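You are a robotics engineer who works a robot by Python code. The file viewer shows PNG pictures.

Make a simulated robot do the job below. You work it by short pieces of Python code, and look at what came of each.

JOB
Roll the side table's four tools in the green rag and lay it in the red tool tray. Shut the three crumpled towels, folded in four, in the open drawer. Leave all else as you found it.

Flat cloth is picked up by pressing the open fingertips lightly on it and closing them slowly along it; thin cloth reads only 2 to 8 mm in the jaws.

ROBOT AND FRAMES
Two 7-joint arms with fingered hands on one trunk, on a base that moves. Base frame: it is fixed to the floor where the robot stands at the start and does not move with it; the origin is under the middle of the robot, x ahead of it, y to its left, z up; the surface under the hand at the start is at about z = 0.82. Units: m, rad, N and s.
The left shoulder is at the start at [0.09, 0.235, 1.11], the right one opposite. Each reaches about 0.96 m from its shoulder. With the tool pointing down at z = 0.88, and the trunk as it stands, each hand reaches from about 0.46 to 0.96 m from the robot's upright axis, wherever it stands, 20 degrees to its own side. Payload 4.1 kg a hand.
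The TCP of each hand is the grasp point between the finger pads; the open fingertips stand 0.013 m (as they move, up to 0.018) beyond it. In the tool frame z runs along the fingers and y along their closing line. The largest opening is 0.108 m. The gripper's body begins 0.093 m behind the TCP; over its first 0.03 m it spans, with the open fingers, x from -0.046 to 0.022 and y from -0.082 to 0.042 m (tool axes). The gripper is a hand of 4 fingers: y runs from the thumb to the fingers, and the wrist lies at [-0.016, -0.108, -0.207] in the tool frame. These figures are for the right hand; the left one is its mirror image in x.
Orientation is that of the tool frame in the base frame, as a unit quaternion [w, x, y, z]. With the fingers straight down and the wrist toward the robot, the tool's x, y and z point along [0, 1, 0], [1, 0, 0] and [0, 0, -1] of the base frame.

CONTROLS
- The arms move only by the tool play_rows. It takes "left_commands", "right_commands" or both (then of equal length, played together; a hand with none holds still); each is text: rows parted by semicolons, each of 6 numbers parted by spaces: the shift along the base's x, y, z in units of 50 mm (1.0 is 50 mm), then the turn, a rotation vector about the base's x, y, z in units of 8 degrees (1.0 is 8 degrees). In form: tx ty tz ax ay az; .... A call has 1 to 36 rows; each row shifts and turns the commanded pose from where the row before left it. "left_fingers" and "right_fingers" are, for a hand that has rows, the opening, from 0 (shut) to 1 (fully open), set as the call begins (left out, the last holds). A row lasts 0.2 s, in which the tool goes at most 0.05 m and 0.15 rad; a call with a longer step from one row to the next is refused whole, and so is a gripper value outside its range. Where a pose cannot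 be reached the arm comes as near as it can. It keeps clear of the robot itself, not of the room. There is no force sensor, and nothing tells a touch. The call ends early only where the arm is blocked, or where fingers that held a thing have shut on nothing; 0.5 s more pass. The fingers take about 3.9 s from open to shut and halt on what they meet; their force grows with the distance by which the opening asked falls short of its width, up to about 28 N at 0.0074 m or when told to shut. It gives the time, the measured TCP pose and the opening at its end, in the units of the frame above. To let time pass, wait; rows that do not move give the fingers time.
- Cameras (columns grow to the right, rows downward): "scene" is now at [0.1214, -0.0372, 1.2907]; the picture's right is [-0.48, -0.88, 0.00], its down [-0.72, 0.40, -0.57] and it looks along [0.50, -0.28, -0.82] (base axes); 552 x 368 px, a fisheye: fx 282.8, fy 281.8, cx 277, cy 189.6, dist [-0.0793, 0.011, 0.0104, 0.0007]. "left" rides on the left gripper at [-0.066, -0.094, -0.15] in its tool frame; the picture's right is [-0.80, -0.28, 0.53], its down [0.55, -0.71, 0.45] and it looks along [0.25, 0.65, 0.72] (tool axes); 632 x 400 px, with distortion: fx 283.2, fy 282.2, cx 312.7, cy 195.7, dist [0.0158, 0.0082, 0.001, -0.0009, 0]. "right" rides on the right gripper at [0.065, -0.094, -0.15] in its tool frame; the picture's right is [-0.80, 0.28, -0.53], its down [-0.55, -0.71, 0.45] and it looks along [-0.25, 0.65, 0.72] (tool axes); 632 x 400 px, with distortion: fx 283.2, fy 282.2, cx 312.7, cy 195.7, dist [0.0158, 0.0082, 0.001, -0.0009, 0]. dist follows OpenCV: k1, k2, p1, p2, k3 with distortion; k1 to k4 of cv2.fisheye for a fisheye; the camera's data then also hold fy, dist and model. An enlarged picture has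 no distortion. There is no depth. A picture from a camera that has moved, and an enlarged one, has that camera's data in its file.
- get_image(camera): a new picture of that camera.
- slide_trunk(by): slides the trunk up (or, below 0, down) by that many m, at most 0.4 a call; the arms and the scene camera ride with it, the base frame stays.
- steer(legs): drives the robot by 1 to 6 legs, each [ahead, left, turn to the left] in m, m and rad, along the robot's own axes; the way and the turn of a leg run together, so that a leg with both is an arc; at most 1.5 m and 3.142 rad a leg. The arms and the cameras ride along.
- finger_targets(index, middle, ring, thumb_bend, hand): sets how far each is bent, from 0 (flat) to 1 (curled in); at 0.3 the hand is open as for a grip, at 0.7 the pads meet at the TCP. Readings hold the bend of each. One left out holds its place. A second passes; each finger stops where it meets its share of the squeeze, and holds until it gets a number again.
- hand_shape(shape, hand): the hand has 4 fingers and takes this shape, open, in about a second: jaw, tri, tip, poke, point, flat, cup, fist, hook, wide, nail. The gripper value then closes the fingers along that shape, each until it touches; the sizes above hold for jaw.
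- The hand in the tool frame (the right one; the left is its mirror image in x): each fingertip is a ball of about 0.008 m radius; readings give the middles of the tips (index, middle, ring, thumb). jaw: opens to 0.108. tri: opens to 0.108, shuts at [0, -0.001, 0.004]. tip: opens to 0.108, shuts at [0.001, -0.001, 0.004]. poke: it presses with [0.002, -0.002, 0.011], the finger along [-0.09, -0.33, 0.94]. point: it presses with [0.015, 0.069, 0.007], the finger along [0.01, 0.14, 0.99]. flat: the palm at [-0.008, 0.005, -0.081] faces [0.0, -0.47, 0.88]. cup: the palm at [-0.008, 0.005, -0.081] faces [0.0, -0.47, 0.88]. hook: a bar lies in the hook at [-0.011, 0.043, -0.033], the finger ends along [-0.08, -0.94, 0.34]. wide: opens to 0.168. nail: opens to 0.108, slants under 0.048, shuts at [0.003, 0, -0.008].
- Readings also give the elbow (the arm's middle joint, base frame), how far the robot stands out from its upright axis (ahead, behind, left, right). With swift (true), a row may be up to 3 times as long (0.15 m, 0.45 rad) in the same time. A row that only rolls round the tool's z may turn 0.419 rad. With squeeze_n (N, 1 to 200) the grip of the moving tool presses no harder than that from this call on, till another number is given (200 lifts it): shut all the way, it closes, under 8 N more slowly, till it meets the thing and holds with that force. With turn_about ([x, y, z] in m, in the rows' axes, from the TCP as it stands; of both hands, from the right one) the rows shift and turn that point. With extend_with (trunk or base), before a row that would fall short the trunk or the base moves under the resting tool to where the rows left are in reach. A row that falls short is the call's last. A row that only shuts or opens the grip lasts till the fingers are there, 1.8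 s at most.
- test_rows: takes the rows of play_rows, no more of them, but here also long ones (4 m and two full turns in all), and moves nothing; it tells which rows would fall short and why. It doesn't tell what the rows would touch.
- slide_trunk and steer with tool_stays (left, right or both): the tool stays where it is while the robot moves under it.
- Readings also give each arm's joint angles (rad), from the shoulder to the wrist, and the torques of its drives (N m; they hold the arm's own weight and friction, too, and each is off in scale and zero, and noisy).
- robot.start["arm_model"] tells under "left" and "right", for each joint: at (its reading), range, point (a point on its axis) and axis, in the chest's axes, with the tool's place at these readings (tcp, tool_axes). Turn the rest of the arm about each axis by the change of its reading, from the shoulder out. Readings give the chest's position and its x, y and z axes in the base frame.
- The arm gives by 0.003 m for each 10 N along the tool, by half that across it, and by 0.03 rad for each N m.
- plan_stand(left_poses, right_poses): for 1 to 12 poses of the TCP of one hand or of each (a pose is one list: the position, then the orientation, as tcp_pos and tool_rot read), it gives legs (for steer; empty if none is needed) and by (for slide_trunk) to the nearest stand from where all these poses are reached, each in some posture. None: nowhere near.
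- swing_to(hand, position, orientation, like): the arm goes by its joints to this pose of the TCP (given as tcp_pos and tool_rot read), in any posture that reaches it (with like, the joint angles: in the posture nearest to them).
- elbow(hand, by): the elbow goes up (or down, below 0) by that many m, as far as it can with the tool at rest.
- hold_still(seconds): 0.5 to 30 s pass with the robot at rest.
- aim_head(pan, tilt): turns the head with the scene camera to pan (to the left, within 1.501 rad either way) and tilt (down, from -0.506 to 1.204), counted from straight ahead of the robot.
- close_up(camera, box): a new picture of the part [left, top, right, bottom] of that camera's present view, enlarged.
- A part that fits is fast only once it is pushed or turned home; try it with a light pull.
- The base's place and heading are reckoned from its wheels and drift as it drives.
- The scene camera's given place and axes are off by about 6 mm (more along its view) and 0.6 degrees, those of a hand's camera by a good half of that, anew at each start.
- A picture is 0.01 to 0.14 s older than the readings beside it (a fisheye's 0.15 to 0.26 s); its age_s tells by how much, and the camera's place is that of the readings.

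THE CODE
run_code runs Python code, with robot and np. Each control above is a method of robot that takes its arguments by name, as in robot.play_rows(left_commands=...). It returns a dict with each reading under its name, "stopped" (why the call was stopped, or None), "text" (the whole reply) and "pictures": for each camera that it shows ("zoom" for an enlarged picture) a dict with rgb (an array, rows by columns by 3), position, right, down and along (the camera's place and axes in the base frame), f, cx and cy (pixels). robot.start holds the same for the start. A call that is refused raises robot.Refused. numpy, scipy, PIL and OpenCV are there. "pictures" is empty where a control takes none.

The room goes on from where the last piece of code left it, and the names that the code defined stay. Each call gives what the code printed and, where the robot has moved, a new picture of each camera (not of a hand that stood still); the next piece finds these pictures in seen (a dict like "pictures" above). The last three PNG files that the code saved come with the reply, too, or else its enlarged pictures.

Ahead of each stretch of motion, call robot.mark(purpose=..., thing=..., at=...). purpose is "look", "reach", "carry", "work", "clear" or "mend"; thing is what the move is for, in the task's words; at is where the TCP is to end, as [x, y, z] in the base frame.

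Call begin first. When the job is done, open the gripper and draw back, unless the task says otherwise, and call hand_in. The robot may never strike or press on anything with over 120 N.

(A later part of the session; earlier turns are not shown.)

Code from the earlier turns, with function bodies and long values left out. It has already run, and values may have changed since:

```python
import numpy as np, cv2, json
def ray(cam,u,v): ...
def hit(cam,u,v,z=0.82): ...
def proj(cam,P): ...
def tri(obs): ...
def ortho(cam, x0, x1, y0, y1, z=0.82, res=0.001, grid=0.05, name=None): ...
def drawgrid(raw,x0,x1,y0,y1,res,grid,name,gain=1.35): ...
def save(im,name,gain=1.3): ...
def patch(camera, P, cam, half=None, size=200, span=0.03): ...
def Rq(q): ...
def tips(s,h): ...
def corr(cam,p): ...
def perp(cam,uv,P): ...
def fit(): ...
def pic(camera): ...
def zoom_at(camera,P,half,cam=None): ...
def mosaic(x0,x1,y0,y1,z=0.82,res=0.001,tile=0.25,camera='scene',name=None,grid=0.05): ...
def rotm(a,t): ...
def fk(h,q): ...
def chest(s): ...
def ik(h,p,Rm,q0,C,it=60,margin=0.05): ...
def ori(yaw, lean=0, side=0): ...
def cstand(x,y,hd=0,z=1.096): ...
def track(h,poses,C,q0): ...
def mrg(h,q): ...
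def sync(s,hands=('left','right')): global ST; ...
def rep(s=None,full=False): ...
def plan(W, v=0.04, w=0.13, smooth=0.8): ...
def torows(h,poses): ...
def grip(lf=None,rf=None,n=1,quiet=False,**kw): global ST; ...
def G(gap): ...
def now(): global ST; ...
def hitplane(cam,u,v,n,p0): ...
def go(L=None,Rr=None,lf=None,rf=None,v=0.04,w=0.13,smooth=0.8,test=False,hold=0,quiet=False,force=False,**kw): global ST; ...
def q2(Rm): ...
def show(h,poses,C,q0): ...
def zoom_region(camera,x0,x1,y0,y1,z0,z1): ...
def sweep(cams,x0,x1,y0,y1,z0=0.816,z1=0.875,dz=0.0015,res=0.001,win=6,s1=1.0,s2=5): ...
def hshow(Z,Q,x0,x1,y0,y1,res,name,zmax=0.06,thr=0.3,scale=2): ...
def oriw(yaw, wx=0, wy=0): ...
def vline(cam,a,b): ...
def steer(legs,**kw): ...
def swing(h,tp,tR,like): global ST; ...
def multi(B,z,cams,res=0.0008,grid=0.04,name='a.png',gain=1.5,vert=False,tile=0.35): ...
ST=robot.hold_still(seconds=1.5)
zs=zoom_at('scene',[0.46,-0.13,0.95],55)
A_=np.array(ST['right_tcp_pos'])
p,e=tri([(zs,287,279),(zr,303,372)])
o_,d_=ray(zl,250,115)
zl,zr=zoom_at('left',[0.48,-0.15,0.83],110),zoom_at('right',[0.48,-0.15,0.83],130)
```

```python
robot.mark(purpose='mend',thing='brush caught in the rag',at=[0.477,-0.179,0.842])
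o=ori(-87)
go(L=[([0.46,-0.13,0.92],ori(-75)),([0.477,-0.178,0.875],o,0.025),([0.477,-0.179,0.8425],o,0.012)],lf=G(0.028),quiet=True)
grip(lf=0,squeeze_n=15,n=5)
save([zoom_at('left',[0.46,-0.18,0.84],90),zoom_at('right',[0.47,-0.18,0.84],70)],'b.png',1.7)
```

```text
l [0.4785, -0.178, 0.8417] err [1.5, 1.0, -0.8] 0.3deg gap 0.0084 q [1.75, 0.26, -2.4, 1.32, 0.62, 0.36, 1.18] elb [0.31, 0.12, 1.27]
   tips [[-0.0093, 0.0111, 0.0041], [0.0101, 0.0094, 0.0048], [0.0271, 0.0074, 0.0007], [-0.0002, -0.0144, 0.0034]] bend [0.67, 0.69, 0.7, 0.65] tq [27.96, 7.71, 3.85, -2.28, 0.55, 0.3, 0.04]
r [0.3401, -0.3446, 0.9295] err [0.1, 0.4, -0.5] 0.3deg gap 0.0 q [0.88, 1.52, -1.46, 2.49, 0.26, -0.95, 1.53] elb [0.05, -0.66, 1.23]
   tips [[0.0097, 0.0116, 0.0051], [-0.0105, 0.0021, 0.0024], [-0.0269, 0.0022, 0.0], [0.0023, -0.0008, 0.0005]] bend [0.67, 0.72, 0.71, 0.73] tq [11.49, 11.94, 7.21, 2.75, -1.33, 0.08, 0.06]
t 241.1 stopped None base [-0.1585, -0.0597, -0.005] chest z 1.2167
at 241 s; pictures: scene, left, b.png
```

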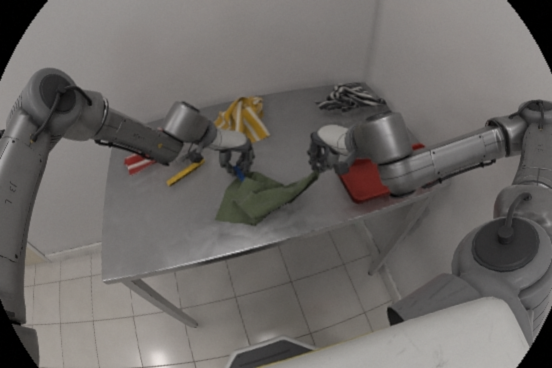

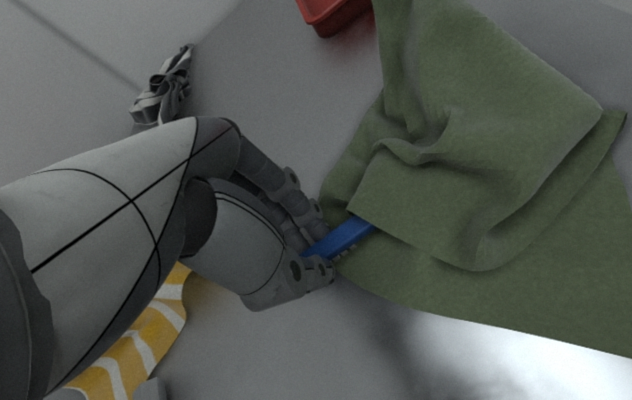

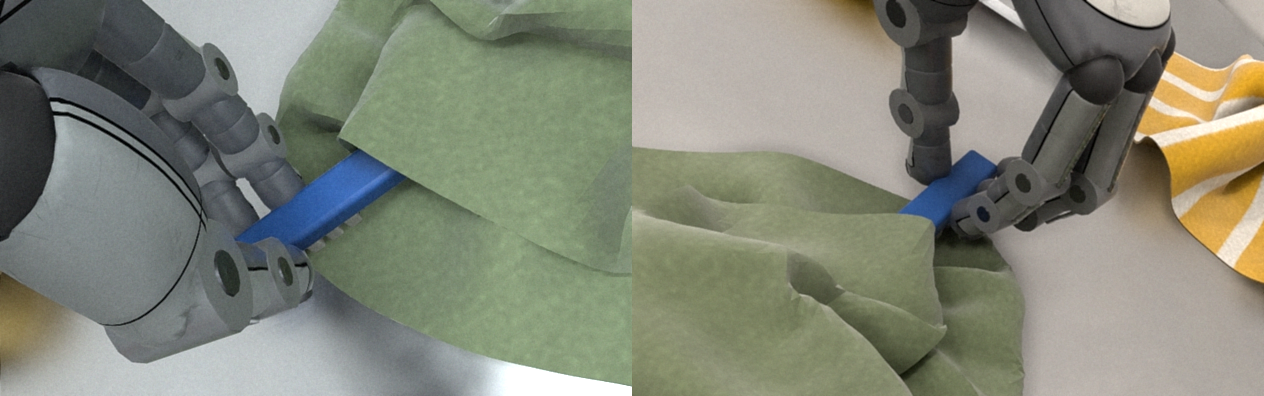

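```python
go(L=[([0.50,-0.172,0.865],ori(-82)),([0.535,-0.11,0.89],ori(-50)),([0.545,-0.03,0.905],ori(-25))],v=0.018,w=0.1);print(ST['left_joint torques'])
save([zoom_at('left',[0.47,-0.16,0.88],150),zoom_at('right',[0.45,-0.18,0.87],130)],'b.png',1.7)
```

```text
l [0.5468, -0.0295, 0.9044] err [1.8, 0.5, -0.6] 0.1deg gap 0.0076 q [1.72, 0.66, -2.15, 1.71, 0.7, -0.5, 1.68] elb [0.3, 0.27, 1.31]
r [0.3403, -0.3446, 0.9293] err [0.3, 0.4, -0.7] 0.3deg gap 0.0 q [0.88, 1.52, -1.46, 2.49, 0.26, -0.95, 1.53] elb [0.05, -0.66, 1.23]
t 245.3 stopped None base [-0.1585, -0.0597, -0.005] chest z 1.2159
[27.89, 6.7, 5.82, -1.27, -0.34, -0.2, -0.02]
at 245 s; pictures: scene, left, b.png
```

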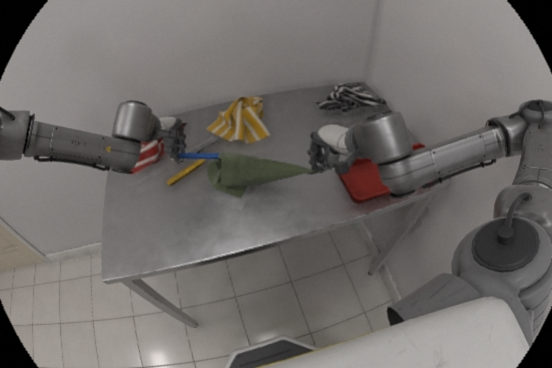

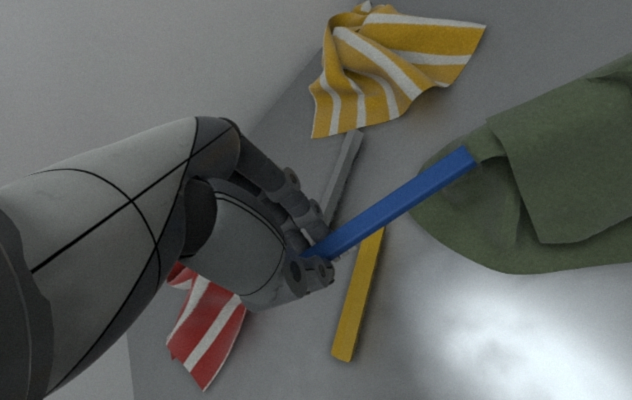

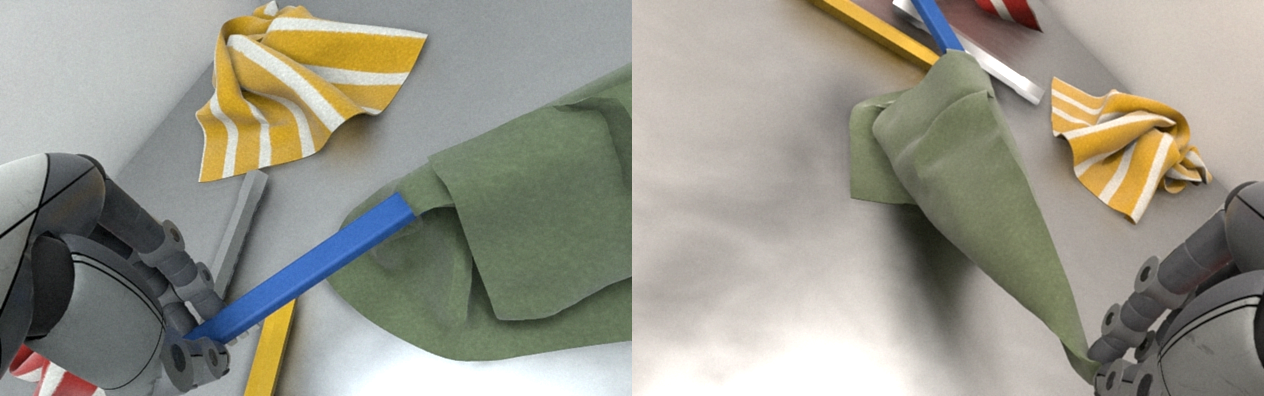

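```python
go(L=[([0.566,0.018,0.905],ori(-25))],v=0.008);print(ST['left_joint torques'],ST['right_joint torques'])
save([zoom_at('left',[0.49,-0.12,0.89],150),zoom_at('right',[0.47,-0.15,0.88],130)],'b.png',1.7)
```

```text
l [0.5674, 0.0192, 0.9048] err [1.4, 1.2, -0.2] 0.1deg gap 0.008 q [1.72, 0.73, -2.19, 1.68, 0.7, -0.41, 1.62] elb [0.29, 0.29, 1.31]
r [0.3401, -0.3446, 0.9295] err [0.1, 0.4, -0.5] 0.3deg gap 0.0 q [0.88, 1.52, -1.46, 2.49, 0.26, -0.95, 1.53] elb [0.05, -0.66, 1.23]
t 248.4 stopped None base [-0.1585, -0.0597, -0.005] chest z 1.2165
[27.56, 5.78, 6.08, -1.45, -0.26, 0.02, 0.01] [11.28, 12.12, 7.42, 2.86, -1.3, 0.0, 0.09]
at 248 s; pictures: scene, left, b.png
```

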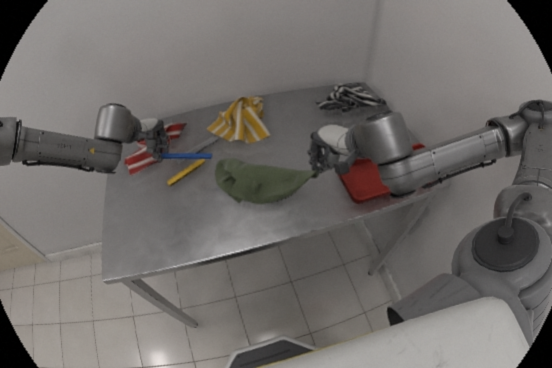

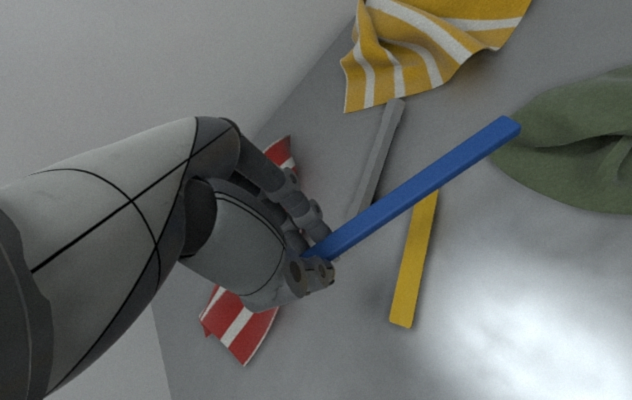

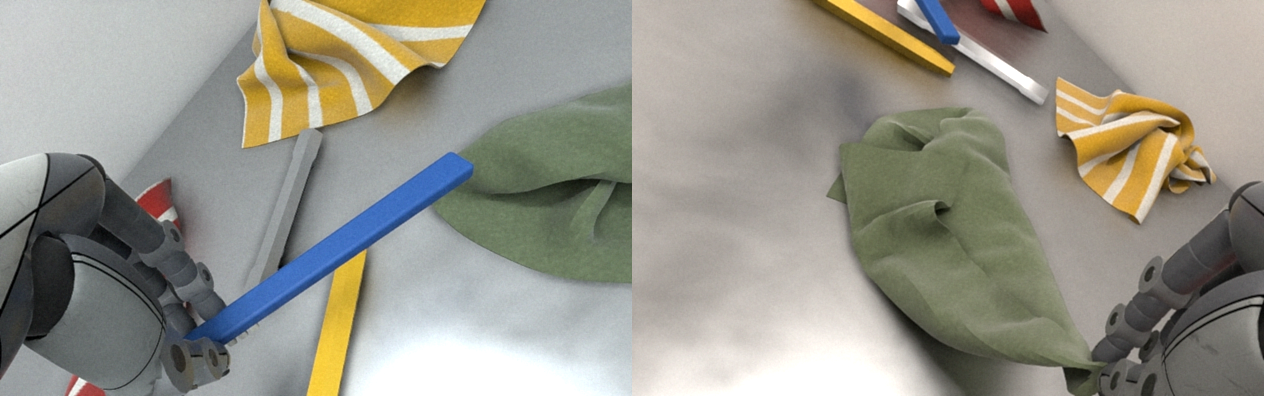

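```python
robot.mark(purpose='mend',thing='brush, set aside; rag lifted to hang open',at=[0.42,0.20,0.842])
go(L=[([0.45,0.18,0.91],ori(-6)),([0.43,0.20,0.87],ori(-4)),([0.43,0.20,0.8415],ori(-4),0.015)],Rr=[([0.38,-0.27,1.10],ori(15,12)),([0.40,-0.24,1.22],ori(20,22)),([0.40,-0.235,1.29],ori(20,30))],v=0.035,quiet=True)
grip(lf=G(0.028),quiet=True)
go(L=[([0.43,0.20,0.88],ori(-4),0.025),([0.38,0.10,0.99],ori(-35,15))],lf=G(0.04))
ST=robot.hold_still(seconds=1.0)
save([zoom_at('scene',[0.40,-0.235,1.03],80),pic('left')],'b.png',1.7)
```

```text
l [0.3813, 0.1002, 0.9893] err [1.3, 0.2, -0.7] 0.3deg gap 0.0369 q [1.59, 1.35, -2.1, 2.36, -0.07, -0.58, 1.79] elb [0.15, 0.48, 1.32]
r [0.4009, -0.2337, 1.29] err [0.9, 1.3, 0.0] 0.5deg gap 0.0 q [2.38, 1.56, -2.13, 2.49, 0.68, -0.74, 1.61] elb [0.03, -0.6, 1.44]
t 256.7 stopped None base [-0.1585, -0.0597, -0.005] chest z 1.2159
at 258 s; pictures: scene, right, left, b.png
```

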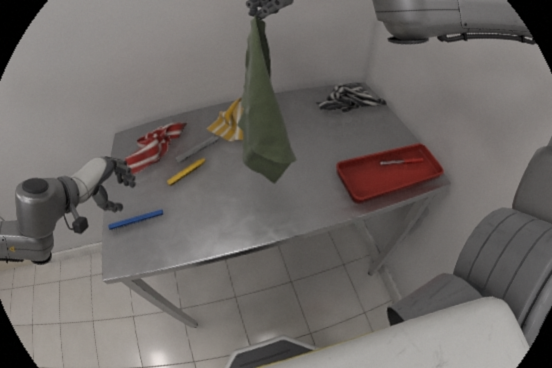

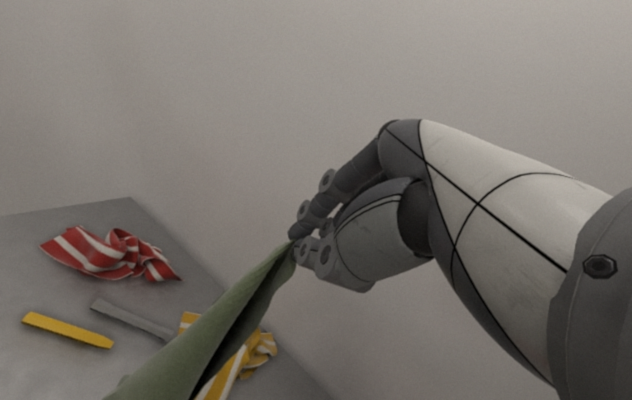

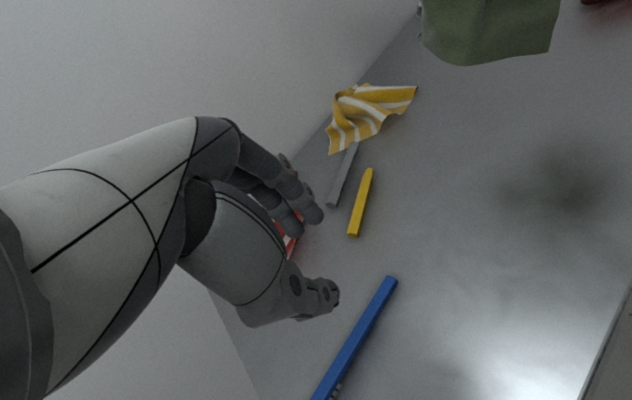

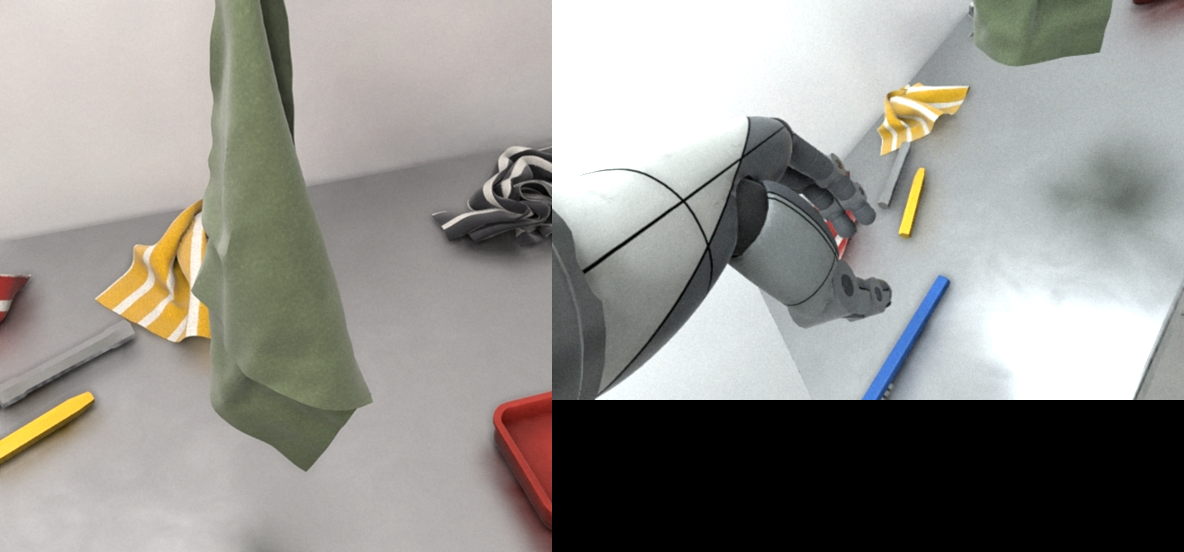

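```python
zs=zoom_at('scene',[0.40,-0.235,1.03],80);A_=np.array(ST['right_tcp_pos'])
def onsphere(cam,uv,c,r):
    o,d=ray(cam,*uv);b=d@(c-o);q=r*r-(np.sum((c-o)**2)-b*b)
    return [np.round(o+d*(b+s*np.sqrt(max(q,0))),3) for s in (-1,1)]
for uv in ((192,293),(372,402),(307,470)):
    print(uv,[(r,onsphere(zs,uv,A_,r)) for r in (0.265,0.325,0.42)])
def orz(zdir,ydir):
    z=np.array(zdir,float);z/=np.linalg.norm(z);y=np.array(ydir,float);y-=z*(y@z);y/=np.linalg.norm(y);return np.stack([np.cross(y,z),y,z],1)
oL=orz([0.15,-1,-0.5],[1,0,0])
go(L=[([0.41,-0.07,1.06],oL)],test=True)
```

```text
(192, 293) [(0.265, [array([ 0.16 , -0.127,  1.258]), array([ 0.437, -0.179,  1.033])]), (0.325, [array([ 0.098, -0.115,  1.308]), array([ 0.498, -0.191,  0.983])]), (0.42, [array([ 0.013, -0.099,  1.378]), array([ 0.584, -0.207,  0.913])])]
(372, 402) [(0.265, [array([ 0.159, -0.186,  1.192]), array([ 0.274, -0.244,  1.057])]), (0.325, [array([ 0.087, -0.15 ,  1.276]), array([ 0.346, -0.281,  0.973])]), (0.42, [array([ 0.007, -0.11 ,  1.37 ]), array([ 0.426, -0.321,  0.88 ])])]
(307, 470) [(0.265, [array([ 0.195, -0.174,  1.117]), array([ 0.195, -0.174,  1.117])]), (0.325, [array([ 0.093, -0.136,  1.251]), array([ 0.297, -0.212,  0.983])]), (0.42, [array([ 0.008, -0.105,  1.364]), array([ 0.382, -0.244,  0.871])])]
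12 rows: every row is in reach
at 260 s; pictures: scene, 698_zoom.png
```

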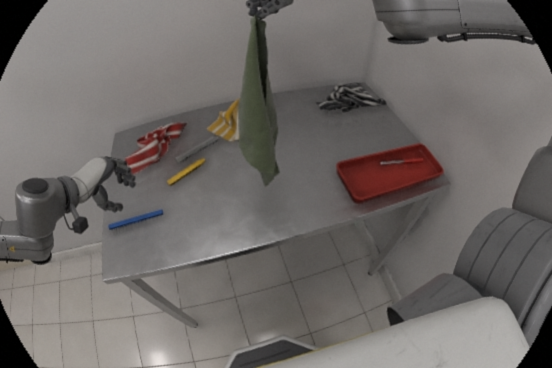

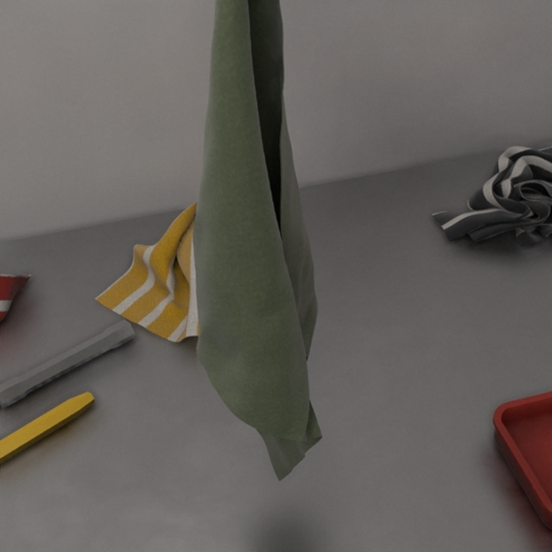

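```python
robot.mark(purpose='mend',thing='second corner of the green rag',at=[0.43,-0.18,0.95])
go(L=[([0.39,-0.03,1.0],oL)],Rr=[([0.41,-0.235,1.195],ori(20,25))],v=0.025)
ST=robot.hold_still(seconds=1.5)
zs=zoom_at('scene',[0.41,-0.235,0.98],70);zl=zoom_at('left',[0.41,-0.235,0.97],190)
save([zs,zl],'b.png',1.7)
```

```text
l [0.3913, -0.0302, 0.9992] err [1.3, -0.2, -0.8] 0.0deg gap 0.0369 q [0.74, 1.03, -1.26, 2.23, -0.26, -0.63, 2.63] elb [0.14, 0.46, 1.08]
r [0.4107, -0.2337, 1.1948] err [0.7, 1.3, -0.2] 0.4deg gap 0.0 q [2.15, 1.49, -2.16, 2.49, 0.42, -0.74, 1.76] elb [0.07, -0.6, 1.42]
t 262.6 stopped None base [-0.1585, -0.0597, -0.005] chest z 1.2164
at 264 s; pictures: scene, right, left, b.png
```

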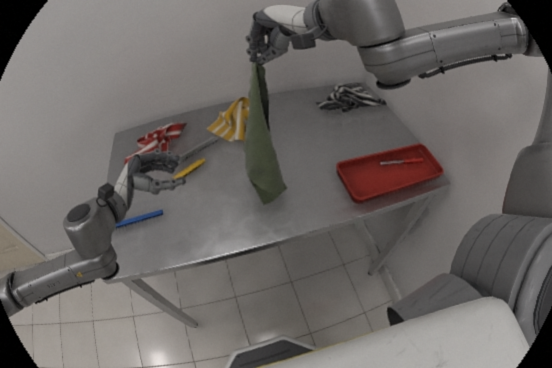

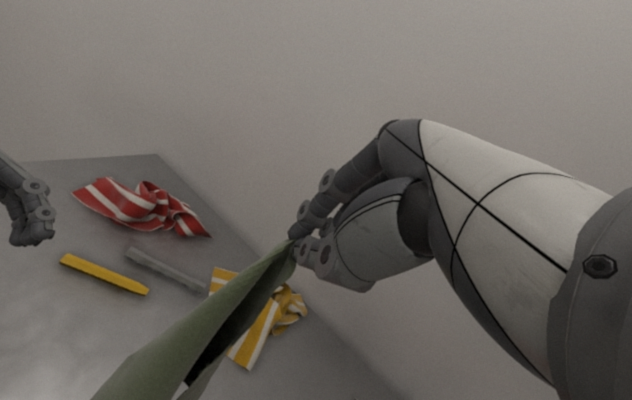

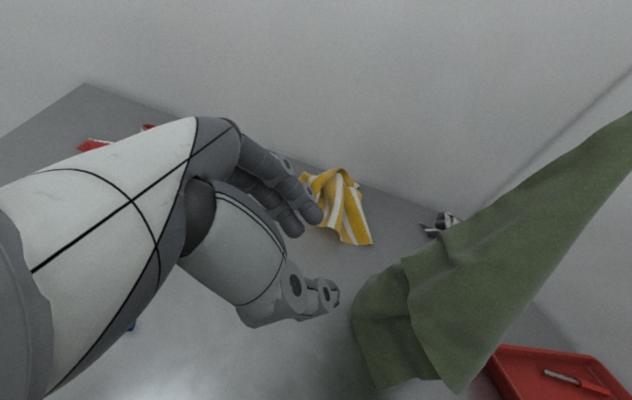

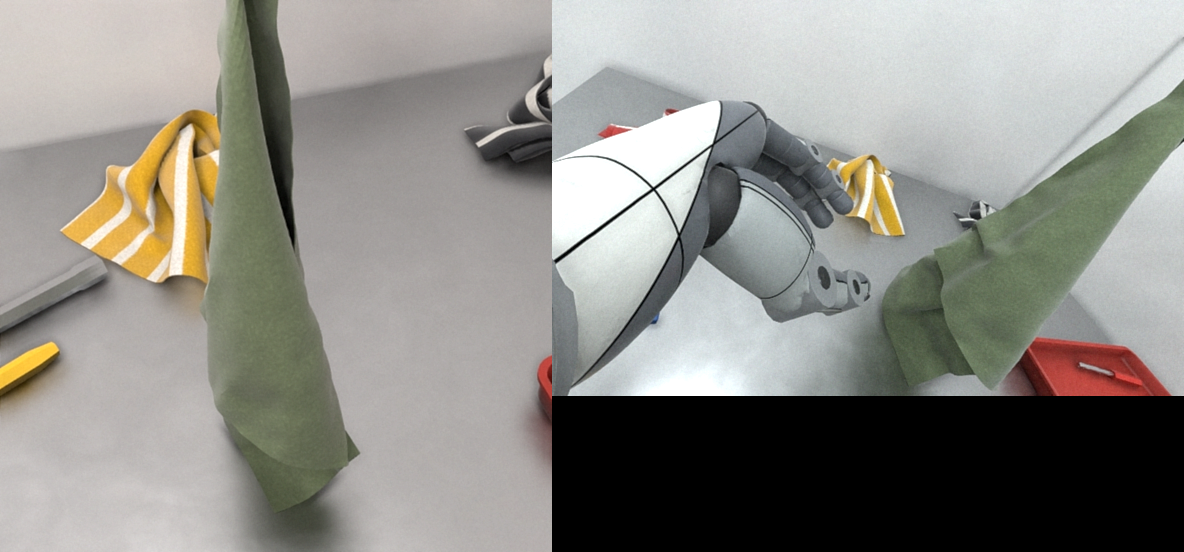

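```python
zl=zoom_at('left',[0.44,-0.2,0.95],80);zs=zoom_at('scene',[0.43,-0.21,0.95],40);zr=zoom_at('right',[0.43,-0.21,0.95],100)
save([zs,zl],'b.png',2.0);save([zr],'a.png',2.0)
```

```text
at 264 s; pictures: b.png, a.png
```

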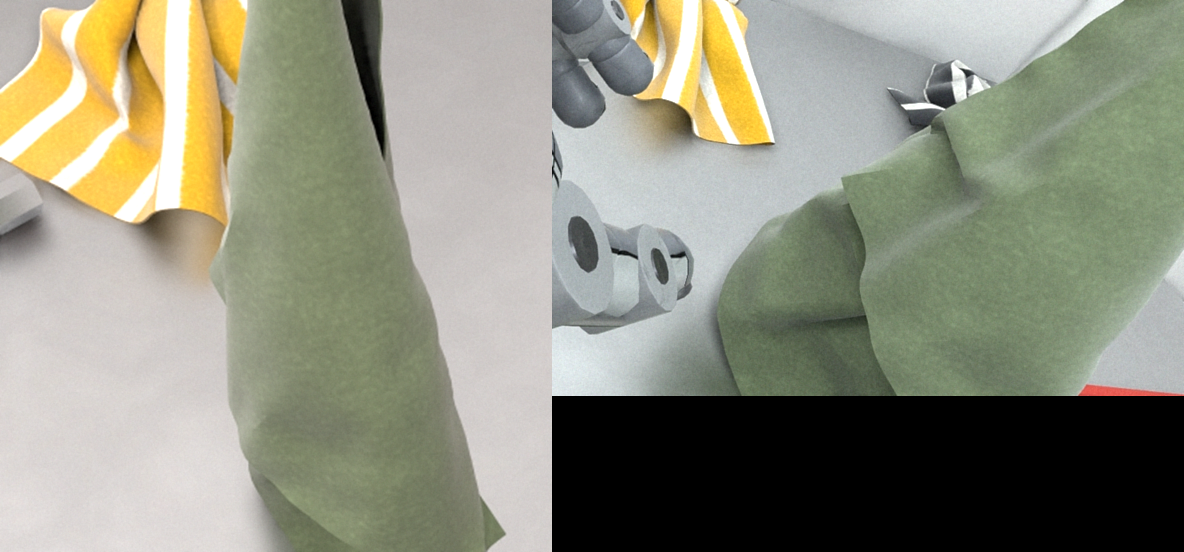

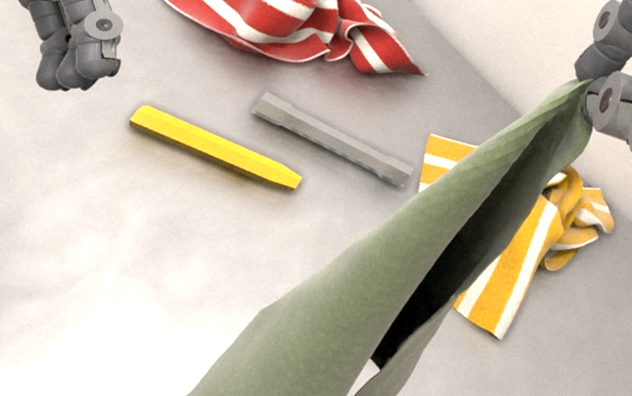

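```python
A_=np.array(ST['right_tcp_pos'])
pB,e=tri([(zl,290,177),(zs,211,270),(zr,262,308)]);print(pB,e,np.linalg.norm(pB-A_))
print(tri([(zl,290,177),(zs,211,270)]))
# depth of the cloth along nearby rays of the left camera, by matching texture with the scene camera
print(tri([(zl,312,290),(zs,243,440)]))
for uv in ((385,125),(312,290)):
    o_,d_=ray(zl,*uv);print([np.round(np.r_[o_+d_*t,proj(zs,o_+d_*t)[0]],3).tolist() for t in (0.28,0.31,0.34,0.37)])
```

```text
[ 0.43263013 -0.17681858  0.96178248] [0.0082, 0.0097, 0.0102] 0.24089286467605545
(array([ 0.45071876, -0.18897922,  0.95026181]), [0.0005, 0.0005])
(array([ 0.39459493, -0.18058466,  0.93273145]), [0.0083, 0.0083])
[[0.417, -0.158, 1.018, 127.884, 206.409], [0.432, -0.182, 1.007, 189.744, 185.171], [0.447, -0.205, 0.996, 247.189, 165.449], [0.462, -0.229, 0.985, 300.675, 147.086]]
[[0.383, -0.146, 0.965, 140.619, 404.877], [0.394, -0.168, 0.948, 201.136, 397.055], [0.405, -0.191, 0.932, 257.1, 389.822], [0.417, -0.213, 0.915, 309.006, 383.113]]
at 264 s; pictures: none, as the robot has not moved
```

```python
pB=np.array([0.4507,-0.189,0.950])
for zd,yd in (([-0.85,-0.53,-0.6],[0.53,-0.85,0]),([-0.7,-0.7,-0.6],[0.7,-0.7,0]),([-0.85,-0.53,-1.0],[0.53,-0.85,0]),([-0.6,-0.8,-0.4],[0.8,-0.6,0])):
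    o=orz(zd,yd);tp=pB+np.array([-0.014,0.003,0.012])
    print(zd);go(L=[(tp-o[:,2]*0.07,o),(tp,o)],test=True)
```

```text
[-0.85, -0.53, -0.6]
13 rows: every row is in reach
[-0.7, -0.7, -0.6]
11 rows: every row is in reach
[-0.85, -0.53, -1.0]
13 rows: every row is in reach
[-0.6, -0.8, -0.4]
10 rows: every row is in reach
at 264 s; pictures: scene
```

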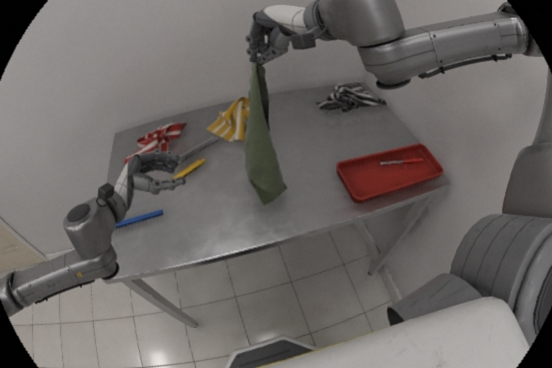

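```python
oL=orz([-0.85,-0.53,-0.6],[0.53,-0.85,0]);cB=pB+np.array([-0.016,0.001,0.012]);tp=cB-oL[:,2]*0.004
go(L=[([0.485,-0.11,0.985],oL),(tp+np.array([0.05,-0.006,0]),oL,0.025)],lf=G(0.036))
zl=zoom_at('left',pB,100);zs=zoom_at('scene',pB,40)
save([zs,zl],'b.png',2.0);print(proj(zl,pB),proj(zs,pB))
```

```text
l [0.4894, -0.1924, 0.9638] err [1.8, -0.2, -0.3] 0.3deg gap 0.035 q [1.4, 0.3, -1.9, 0.7, 0.16, 1.12, 2.4] elb [0.31, 0.17, 1.16]
r [0.4106, -0.2347, 1.1946] err [0.6, 0.3, -0.4] 0.4deg gap 0.0 q [2.15, 1.5, -2.16, 2.5, 0.42, -0.75, 1.76] elb [0.07, -0.6, 1.42]
t 268.6 stopped None base [-0.1585, -0.0597, -0.005] chest z 1.2164
[[316.77638    200.78587706]] [[293.00037396 293.48452697]]
at 269 s; pictures: scene, left, b.png
```

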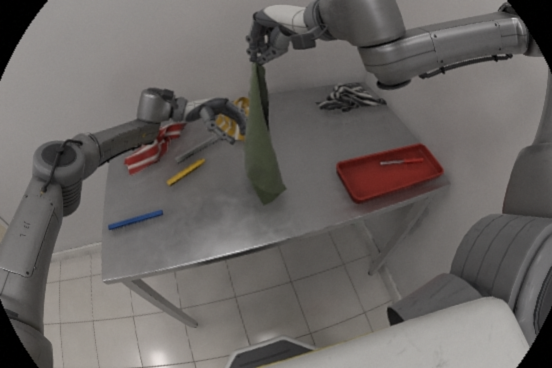

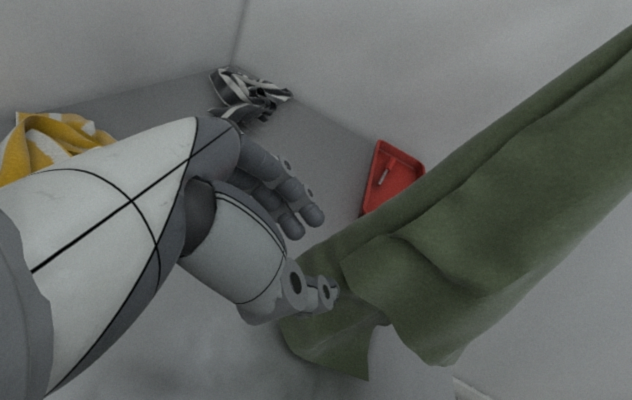

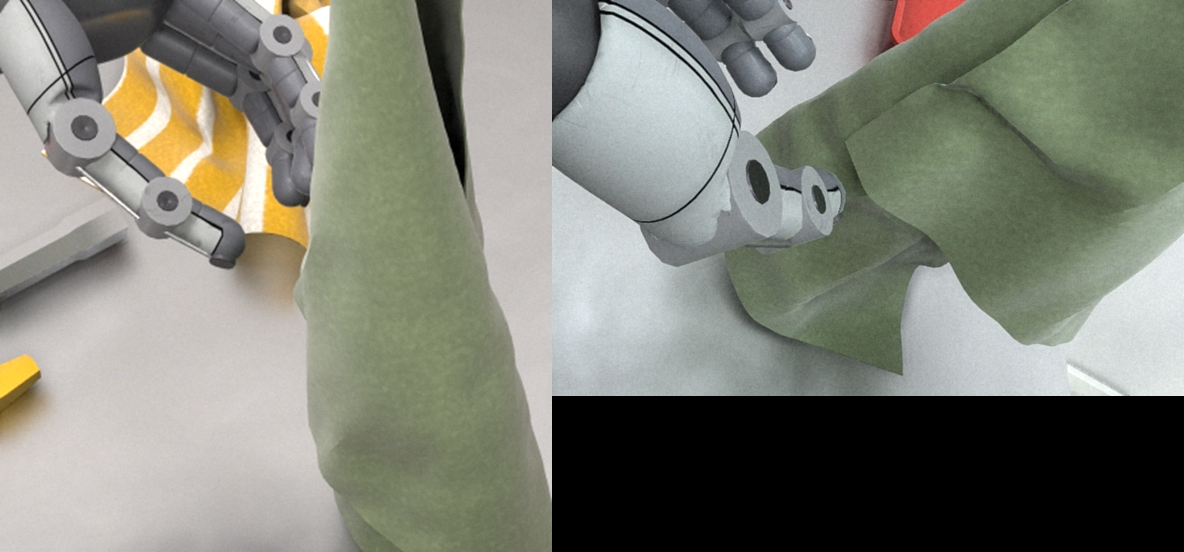

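```python
def tri_rays(rs):
    A=np.zeros((3,3));b=np.zeros(3)
    for o,d in rs: M=np.eye(3)-np.outer(d,d);A+=M;b+=M@o
    p=np.linalg.solve(A,b);return p,[round(float(np.linalg.norm((np.eye(3)-np.outer(d,d))@(p-o))),4) for o,d in rs]
c0=np.array([0.3913,-0.0302,0.9992])+orz([0.15,-1,-0.5],[1,0,0])@np.array([-0.066,-0.094,-0.15])
d0=(pB-c0)/np.linalg.norm(pB-c0)
p2,e=tri_rays([(c0,d0),ray(zl,294,143)]);print(p2,e,proj(zs,p2),np.linalg.norm(p2-A_))
d1=np.array([0.462,-0.229,0.985])-np.array([0.417,-0.158,1.018]);d1/=np.linalg.norm(d1)
print('tuck',tri_rays([(np.array([0.417,-0.158,1.018]),d1),ray(zl,390,84)]))
d1=np.array([0.417,-0.213,0.915])-np.array([0.383,-0.146,0.965]);d1/=np.linalg.norm(d1)
print('edge',tri_rays([(np.array([0.383,-0.146,0.965]),d1),ray(zl,380,238)]))
print(tips(ST,'left'))
```

```text
[ 0.46202449 -0.21038542  0.9413827 ] [0.005, 0.005] [[341.48214232 275.98751972]] 0.25964023072626913
tuck (array([ 0.44998317, -0.20980037,  0.9936054 ]), [0.0003, 0.0003])
edge (array([ 0.41131613, -0.20492581,  0.92427425]), [0.0027, 0.0027])
[[ 0.49599082 -0.21918821  0.96830475]
 [ 0.50388932 -0.21292531  0.95297081]
 [ 0.51531249 -0.20729229  0.94002013]
 [ 0.47409704 -0.16964863  0.96085811]]
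at 269 s; pictures: none, as the robot has not moved
```

```python
cB=np.array([0.445,-0.209,0.951]);tp=cB-oL[:,2]*0.004
go(L=[(tp+np.array([0.038,0,0]),oL,0.015),(tp,oL,0.012)],lf=G(0.032))
zl=zoom_at('left',cB,90);zs=zoom_at('scene',cB,40)
save([zs,zl],'b.png',2.0)
```

```text
l [0.449, -0.2069, 0.9524] err [1.1, 0.3, -0.7] 0.1deg gap 0.0327 q [1.4, 0.39, -1.84, 0.96, 0.1, 0.93, 2.39] elb [0.31, 0.2, 1.16]
r [0.4107, -0.2349, 1.1946] err [0.7, 0.1, -0.4] 0.4deg gap 0.0 q [2.15, 1.5, -2.16, 2.5, 0.42, -0.75, 1.76] elb [0.07, -0.6, 1.42]
t 273.6 stopped None base [-0.1585, -0.0597, -0.005] chest z 1.2164
at 274 s; pictures: scene, left, b.png
```

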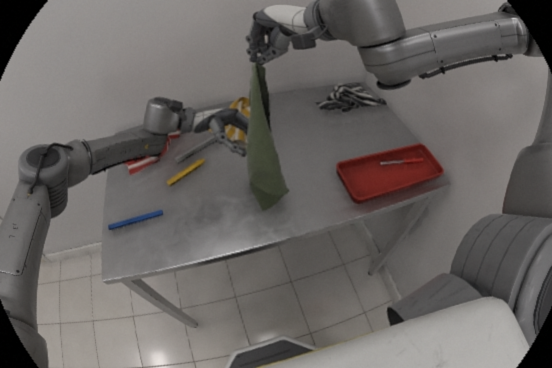

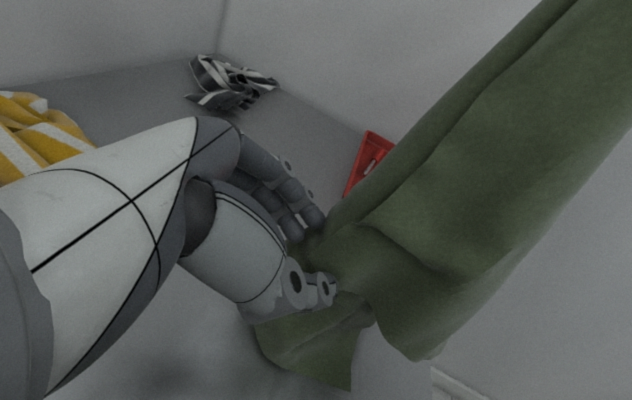

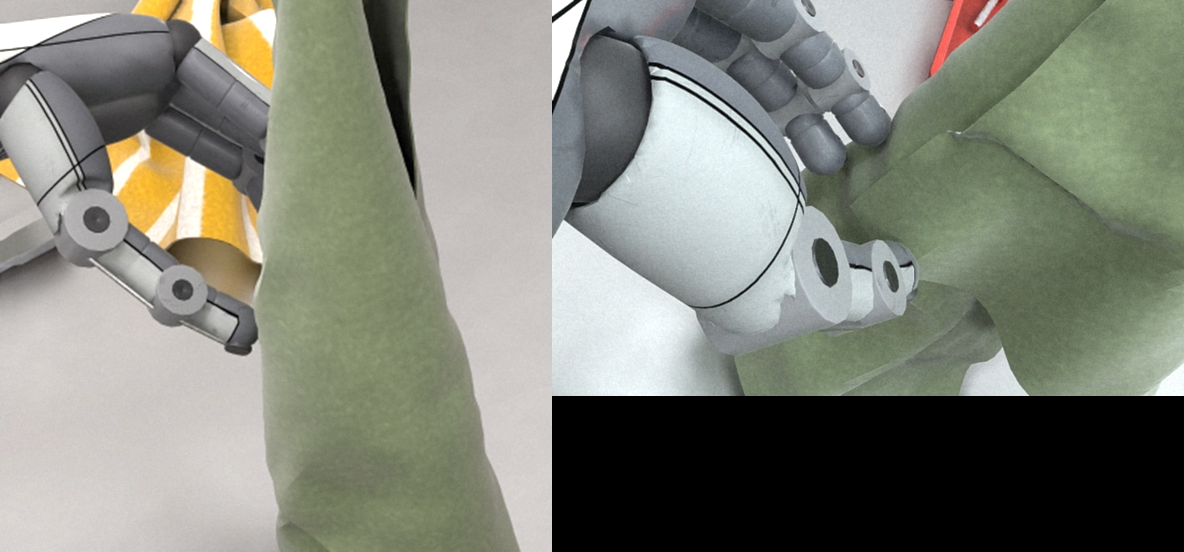

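```python
go(L=[(tp+np.array([-0.012,0.001,0.002]),oL,0.004)],lf=0,squeeze_n=15,smooth=0,hold=4,quiet=True);print(ST['left_finger_gap'],ST['left_fingertips'])
go(L=[(tp+np.array([0.0,0.05,0.02]),oL,0.02)])
zl=zoom_at('left',cB+[0,0.03,0.02],130);zs=zoom_at('scene',cB+[0,0.03,0.03],50)
save([zs,zl],'b.png',2.0)
```

```text
0.0 [[-0.0084, 0.0031, 0.0047], [0.01, 0.0018, 0.0055], [0.0283, 0.0004, 0.0008], [-0.0016, -0.0104, 0.0039]]
l [0.4494, -0.1572, 0.9722] err [1.5, -0.0, -0.9] 0.2deg gap 0.0 q [1.41, 0.52, -1.83, 1.08, 0.08, 0.94, 2.39] elb [0.31, 0.24, 1.18]
r [0.4107, -0.2349, 1.1946] err [0.7, 0.1, -0.4] 0.4deg gap 0.0 q [2.15, 1.5, -2.16, 2.5, 0.42, -0.75, 1.76] elb [0.07, -0.6, 1.42]
t 281.8 stopped None base [-0.1585, -0.0597, -0.005] chest z 1.2164
at 282 s; pictures: scene, left, b.png
```

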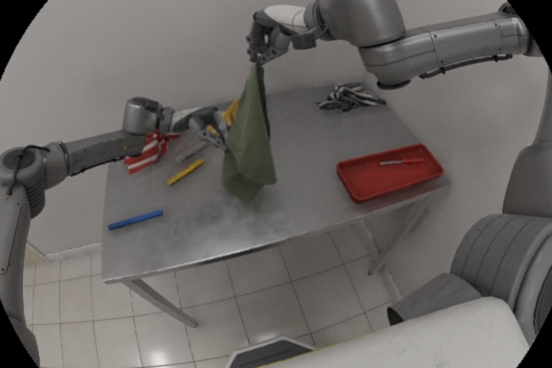

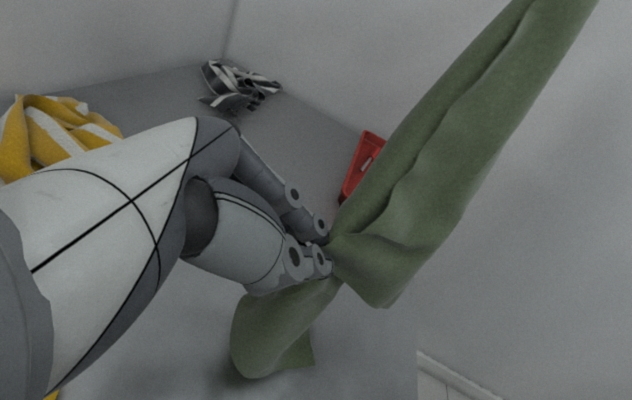

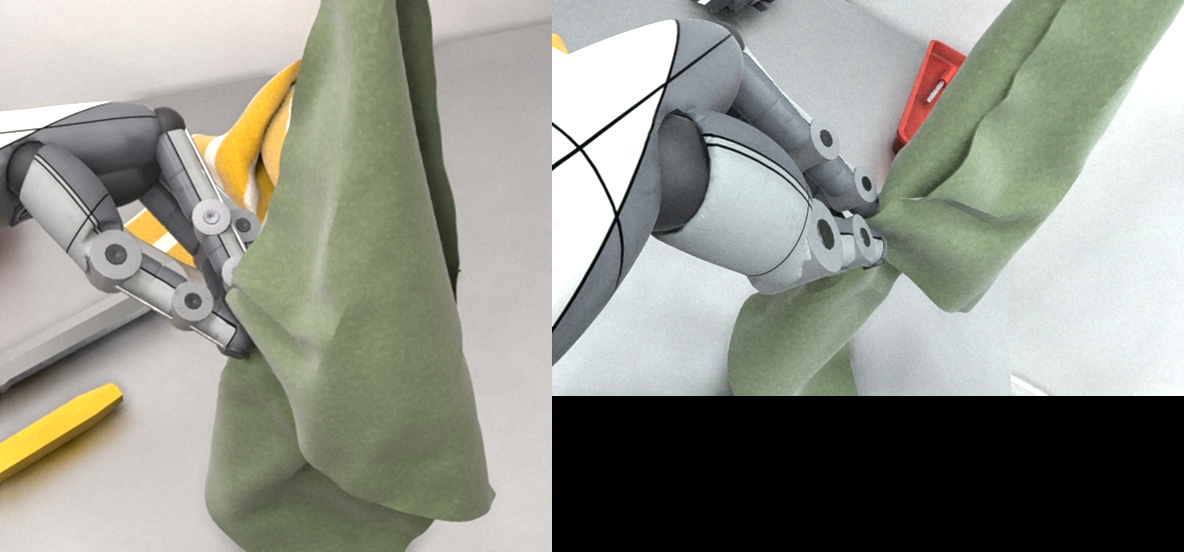

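```python
oL2=orz([-0.2,-0.8,-0.7],[1,-0.3,0])
go(L=[([0.44,-0.10,1.07],orz([-0.5,-0.7,-0.65],[0.8,-0.6,0])),([0.42,-0.075,1.20],oL2)],Rr=[([0.41,-0.26,1.20],ori(20,25)),([0.42,-0.295,1.20],ori(20,25))],v=0.025)
zl=pic('left');zs=zoom_at('scene',[0.42,-0.19,1.05],80)
save([zs,zl],'b.png',1.8)
```

```text
l [0.4215, -0.0747, 1.1991] err [1.5, 0.3, -0.9] 0.2deg gap 0.0 q [1.98, 1.15, -2.01, 2.13, 0.41, -0.1, 2.59] elb [0.19, 0.4, 1.42]
r [0.4208, -0.2941, 1.1996] err [0.8, 0.9, -0.4] 0.2deg gap 0.0 q [2.15, 1.64, -2.18, 2.44, 0.52, -0.62, 1.54] elb [0.03, -0.63, 1.4]
t 288.6 stopped None base [-0.1585, -0.0597, -0.005] chest z 1.2169
at 289 s; pictures: scene, right, left, b.png
```

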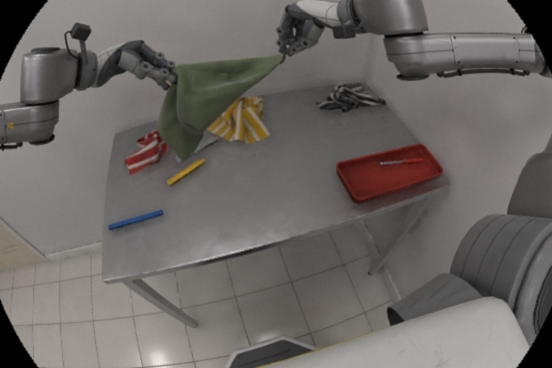

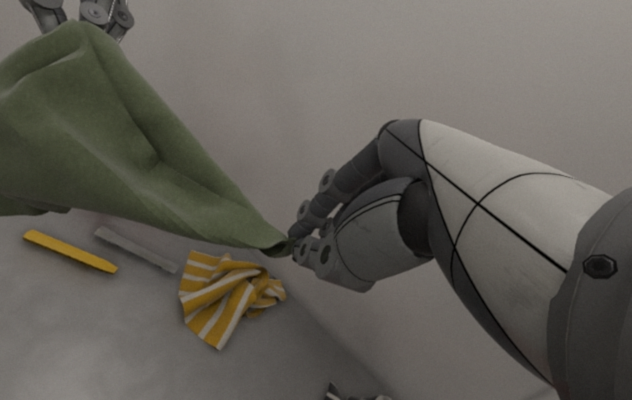

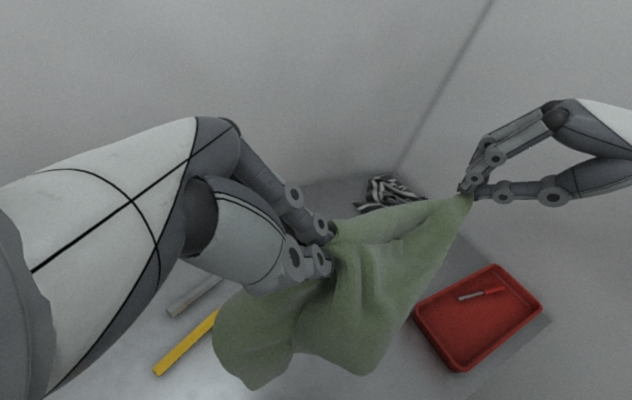

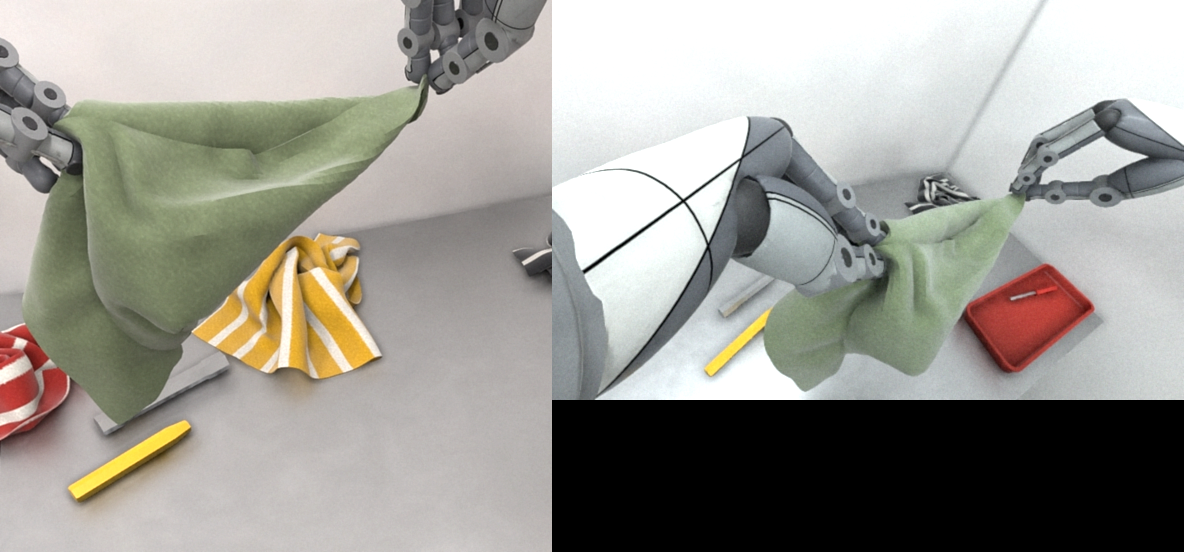

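```python
go(L=[([0.42,-0.055,1.20],oL2,0.005)],lf=0,squeeze_n=3,smooth=0.3);print(ST['left_fingertips'],ST['left_joint torques'],ST['right_joint torques'])
zl=zoom_at('left',[0.42,-0.09,1.17],130);zs=zoom_at('scene',[0.42,-0.17,1.05],80)
save([zs,zl],'b.png',1.8)
```

```text
l [0.4212, -0.0554, 1.1996] err [1.2, -0.4, -0.4] 0.1deg gap 0.0 q [1.99, 1.19, -2.04, 2.13, 0.41, -0.06, 2.56] elb [0.18, 0.41, 1.42]
r [0.4203, -0.294, 1.2] err [0.3, 1.0, 0.0] 0.2deg gap 0.0 q [2.15, 1.64, -2.18, 2.44, 0.52, -0.62, 1.54] elb [0.03, -0.63, 1.4]
t 291.5 stopped None base [-0.1585, -0.0597, -0.005] chest z 1.2169
[[-0.0096, 0.0012, 0.004], [0.0088, 0.0024, 0.0053], [0.0283, 0.0004, 0.0008], [-0.0011, -0.0111, 0.0039]] [21.74, 1.68, 7.07, -1.37, 0.12, 0.1, -0.01] [11.9, -3.56, 8.03, -2.23, -0.88, -0.01, 0.09]
at 292 s; pictures: scene, left, b.png
```

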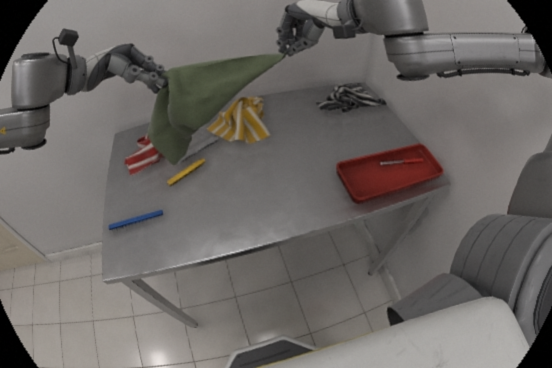

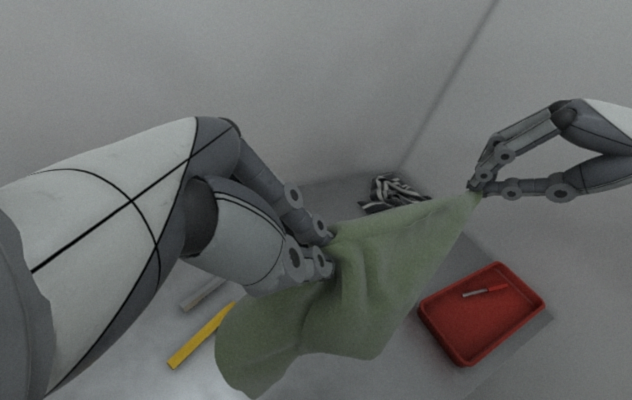

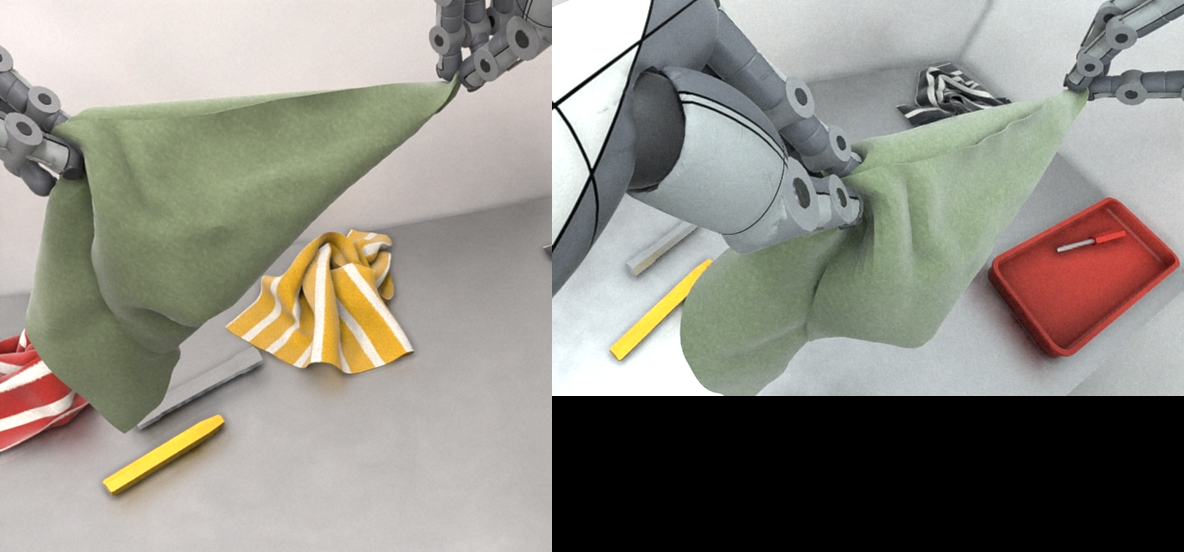

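```python
go(L=[([0.41,-0.10,1.08],orz([-0.1,-0.85,-0.6],[1,-0.1,0])),([0.405,-0.13,0.985],orz([0,-0.9,-0.5],[1,0,0]))],Rr=[([0.42,-0.27,1.195],ori(50,25)),([0.42,-0.245,1.19],ori(70,25))],v=0.025,quiet=True)
grip(lf=G(0.03),squeeze_n=15,quiet=True)
go(L=[([0.40,-0.06,0.99],orz([0,-0.9,-0.5],[1,0,0]),0.02)])
ST=robot.hold_still(seconds=1.5)
zs=zoom_at('scene',[0.41,-0.22,0.98],70);zl=zoom_at('left',[0.41,-0.22,0.97],190)
save([zs,zl],'b.png',1.8)
```

```text
l [0.4009, -0.0597, 0.9898] err [0.9, 0.3, -0.2] 0.1deg gap 0.0289 q [0.88, 1.0, -1.35, 2.17, -0.08, -0.54, 2.56] elb [0.17, 0.45, 1.1]
r [0.4201, -0.2441, 1.1898] err [0.1, 0.9, -0.2] 0.3deg gap 0.0 q [2.12, 1.46, -2.31, 1.96, 0.21, 0.54, 1.43] elb [0.09, -0.6, 1.42]
t 298.8 stopped None base [-0.1585, -0.0597, -0.005] chest z 1.2161
at 300 s; pictures: scene, right, left, b.png
```

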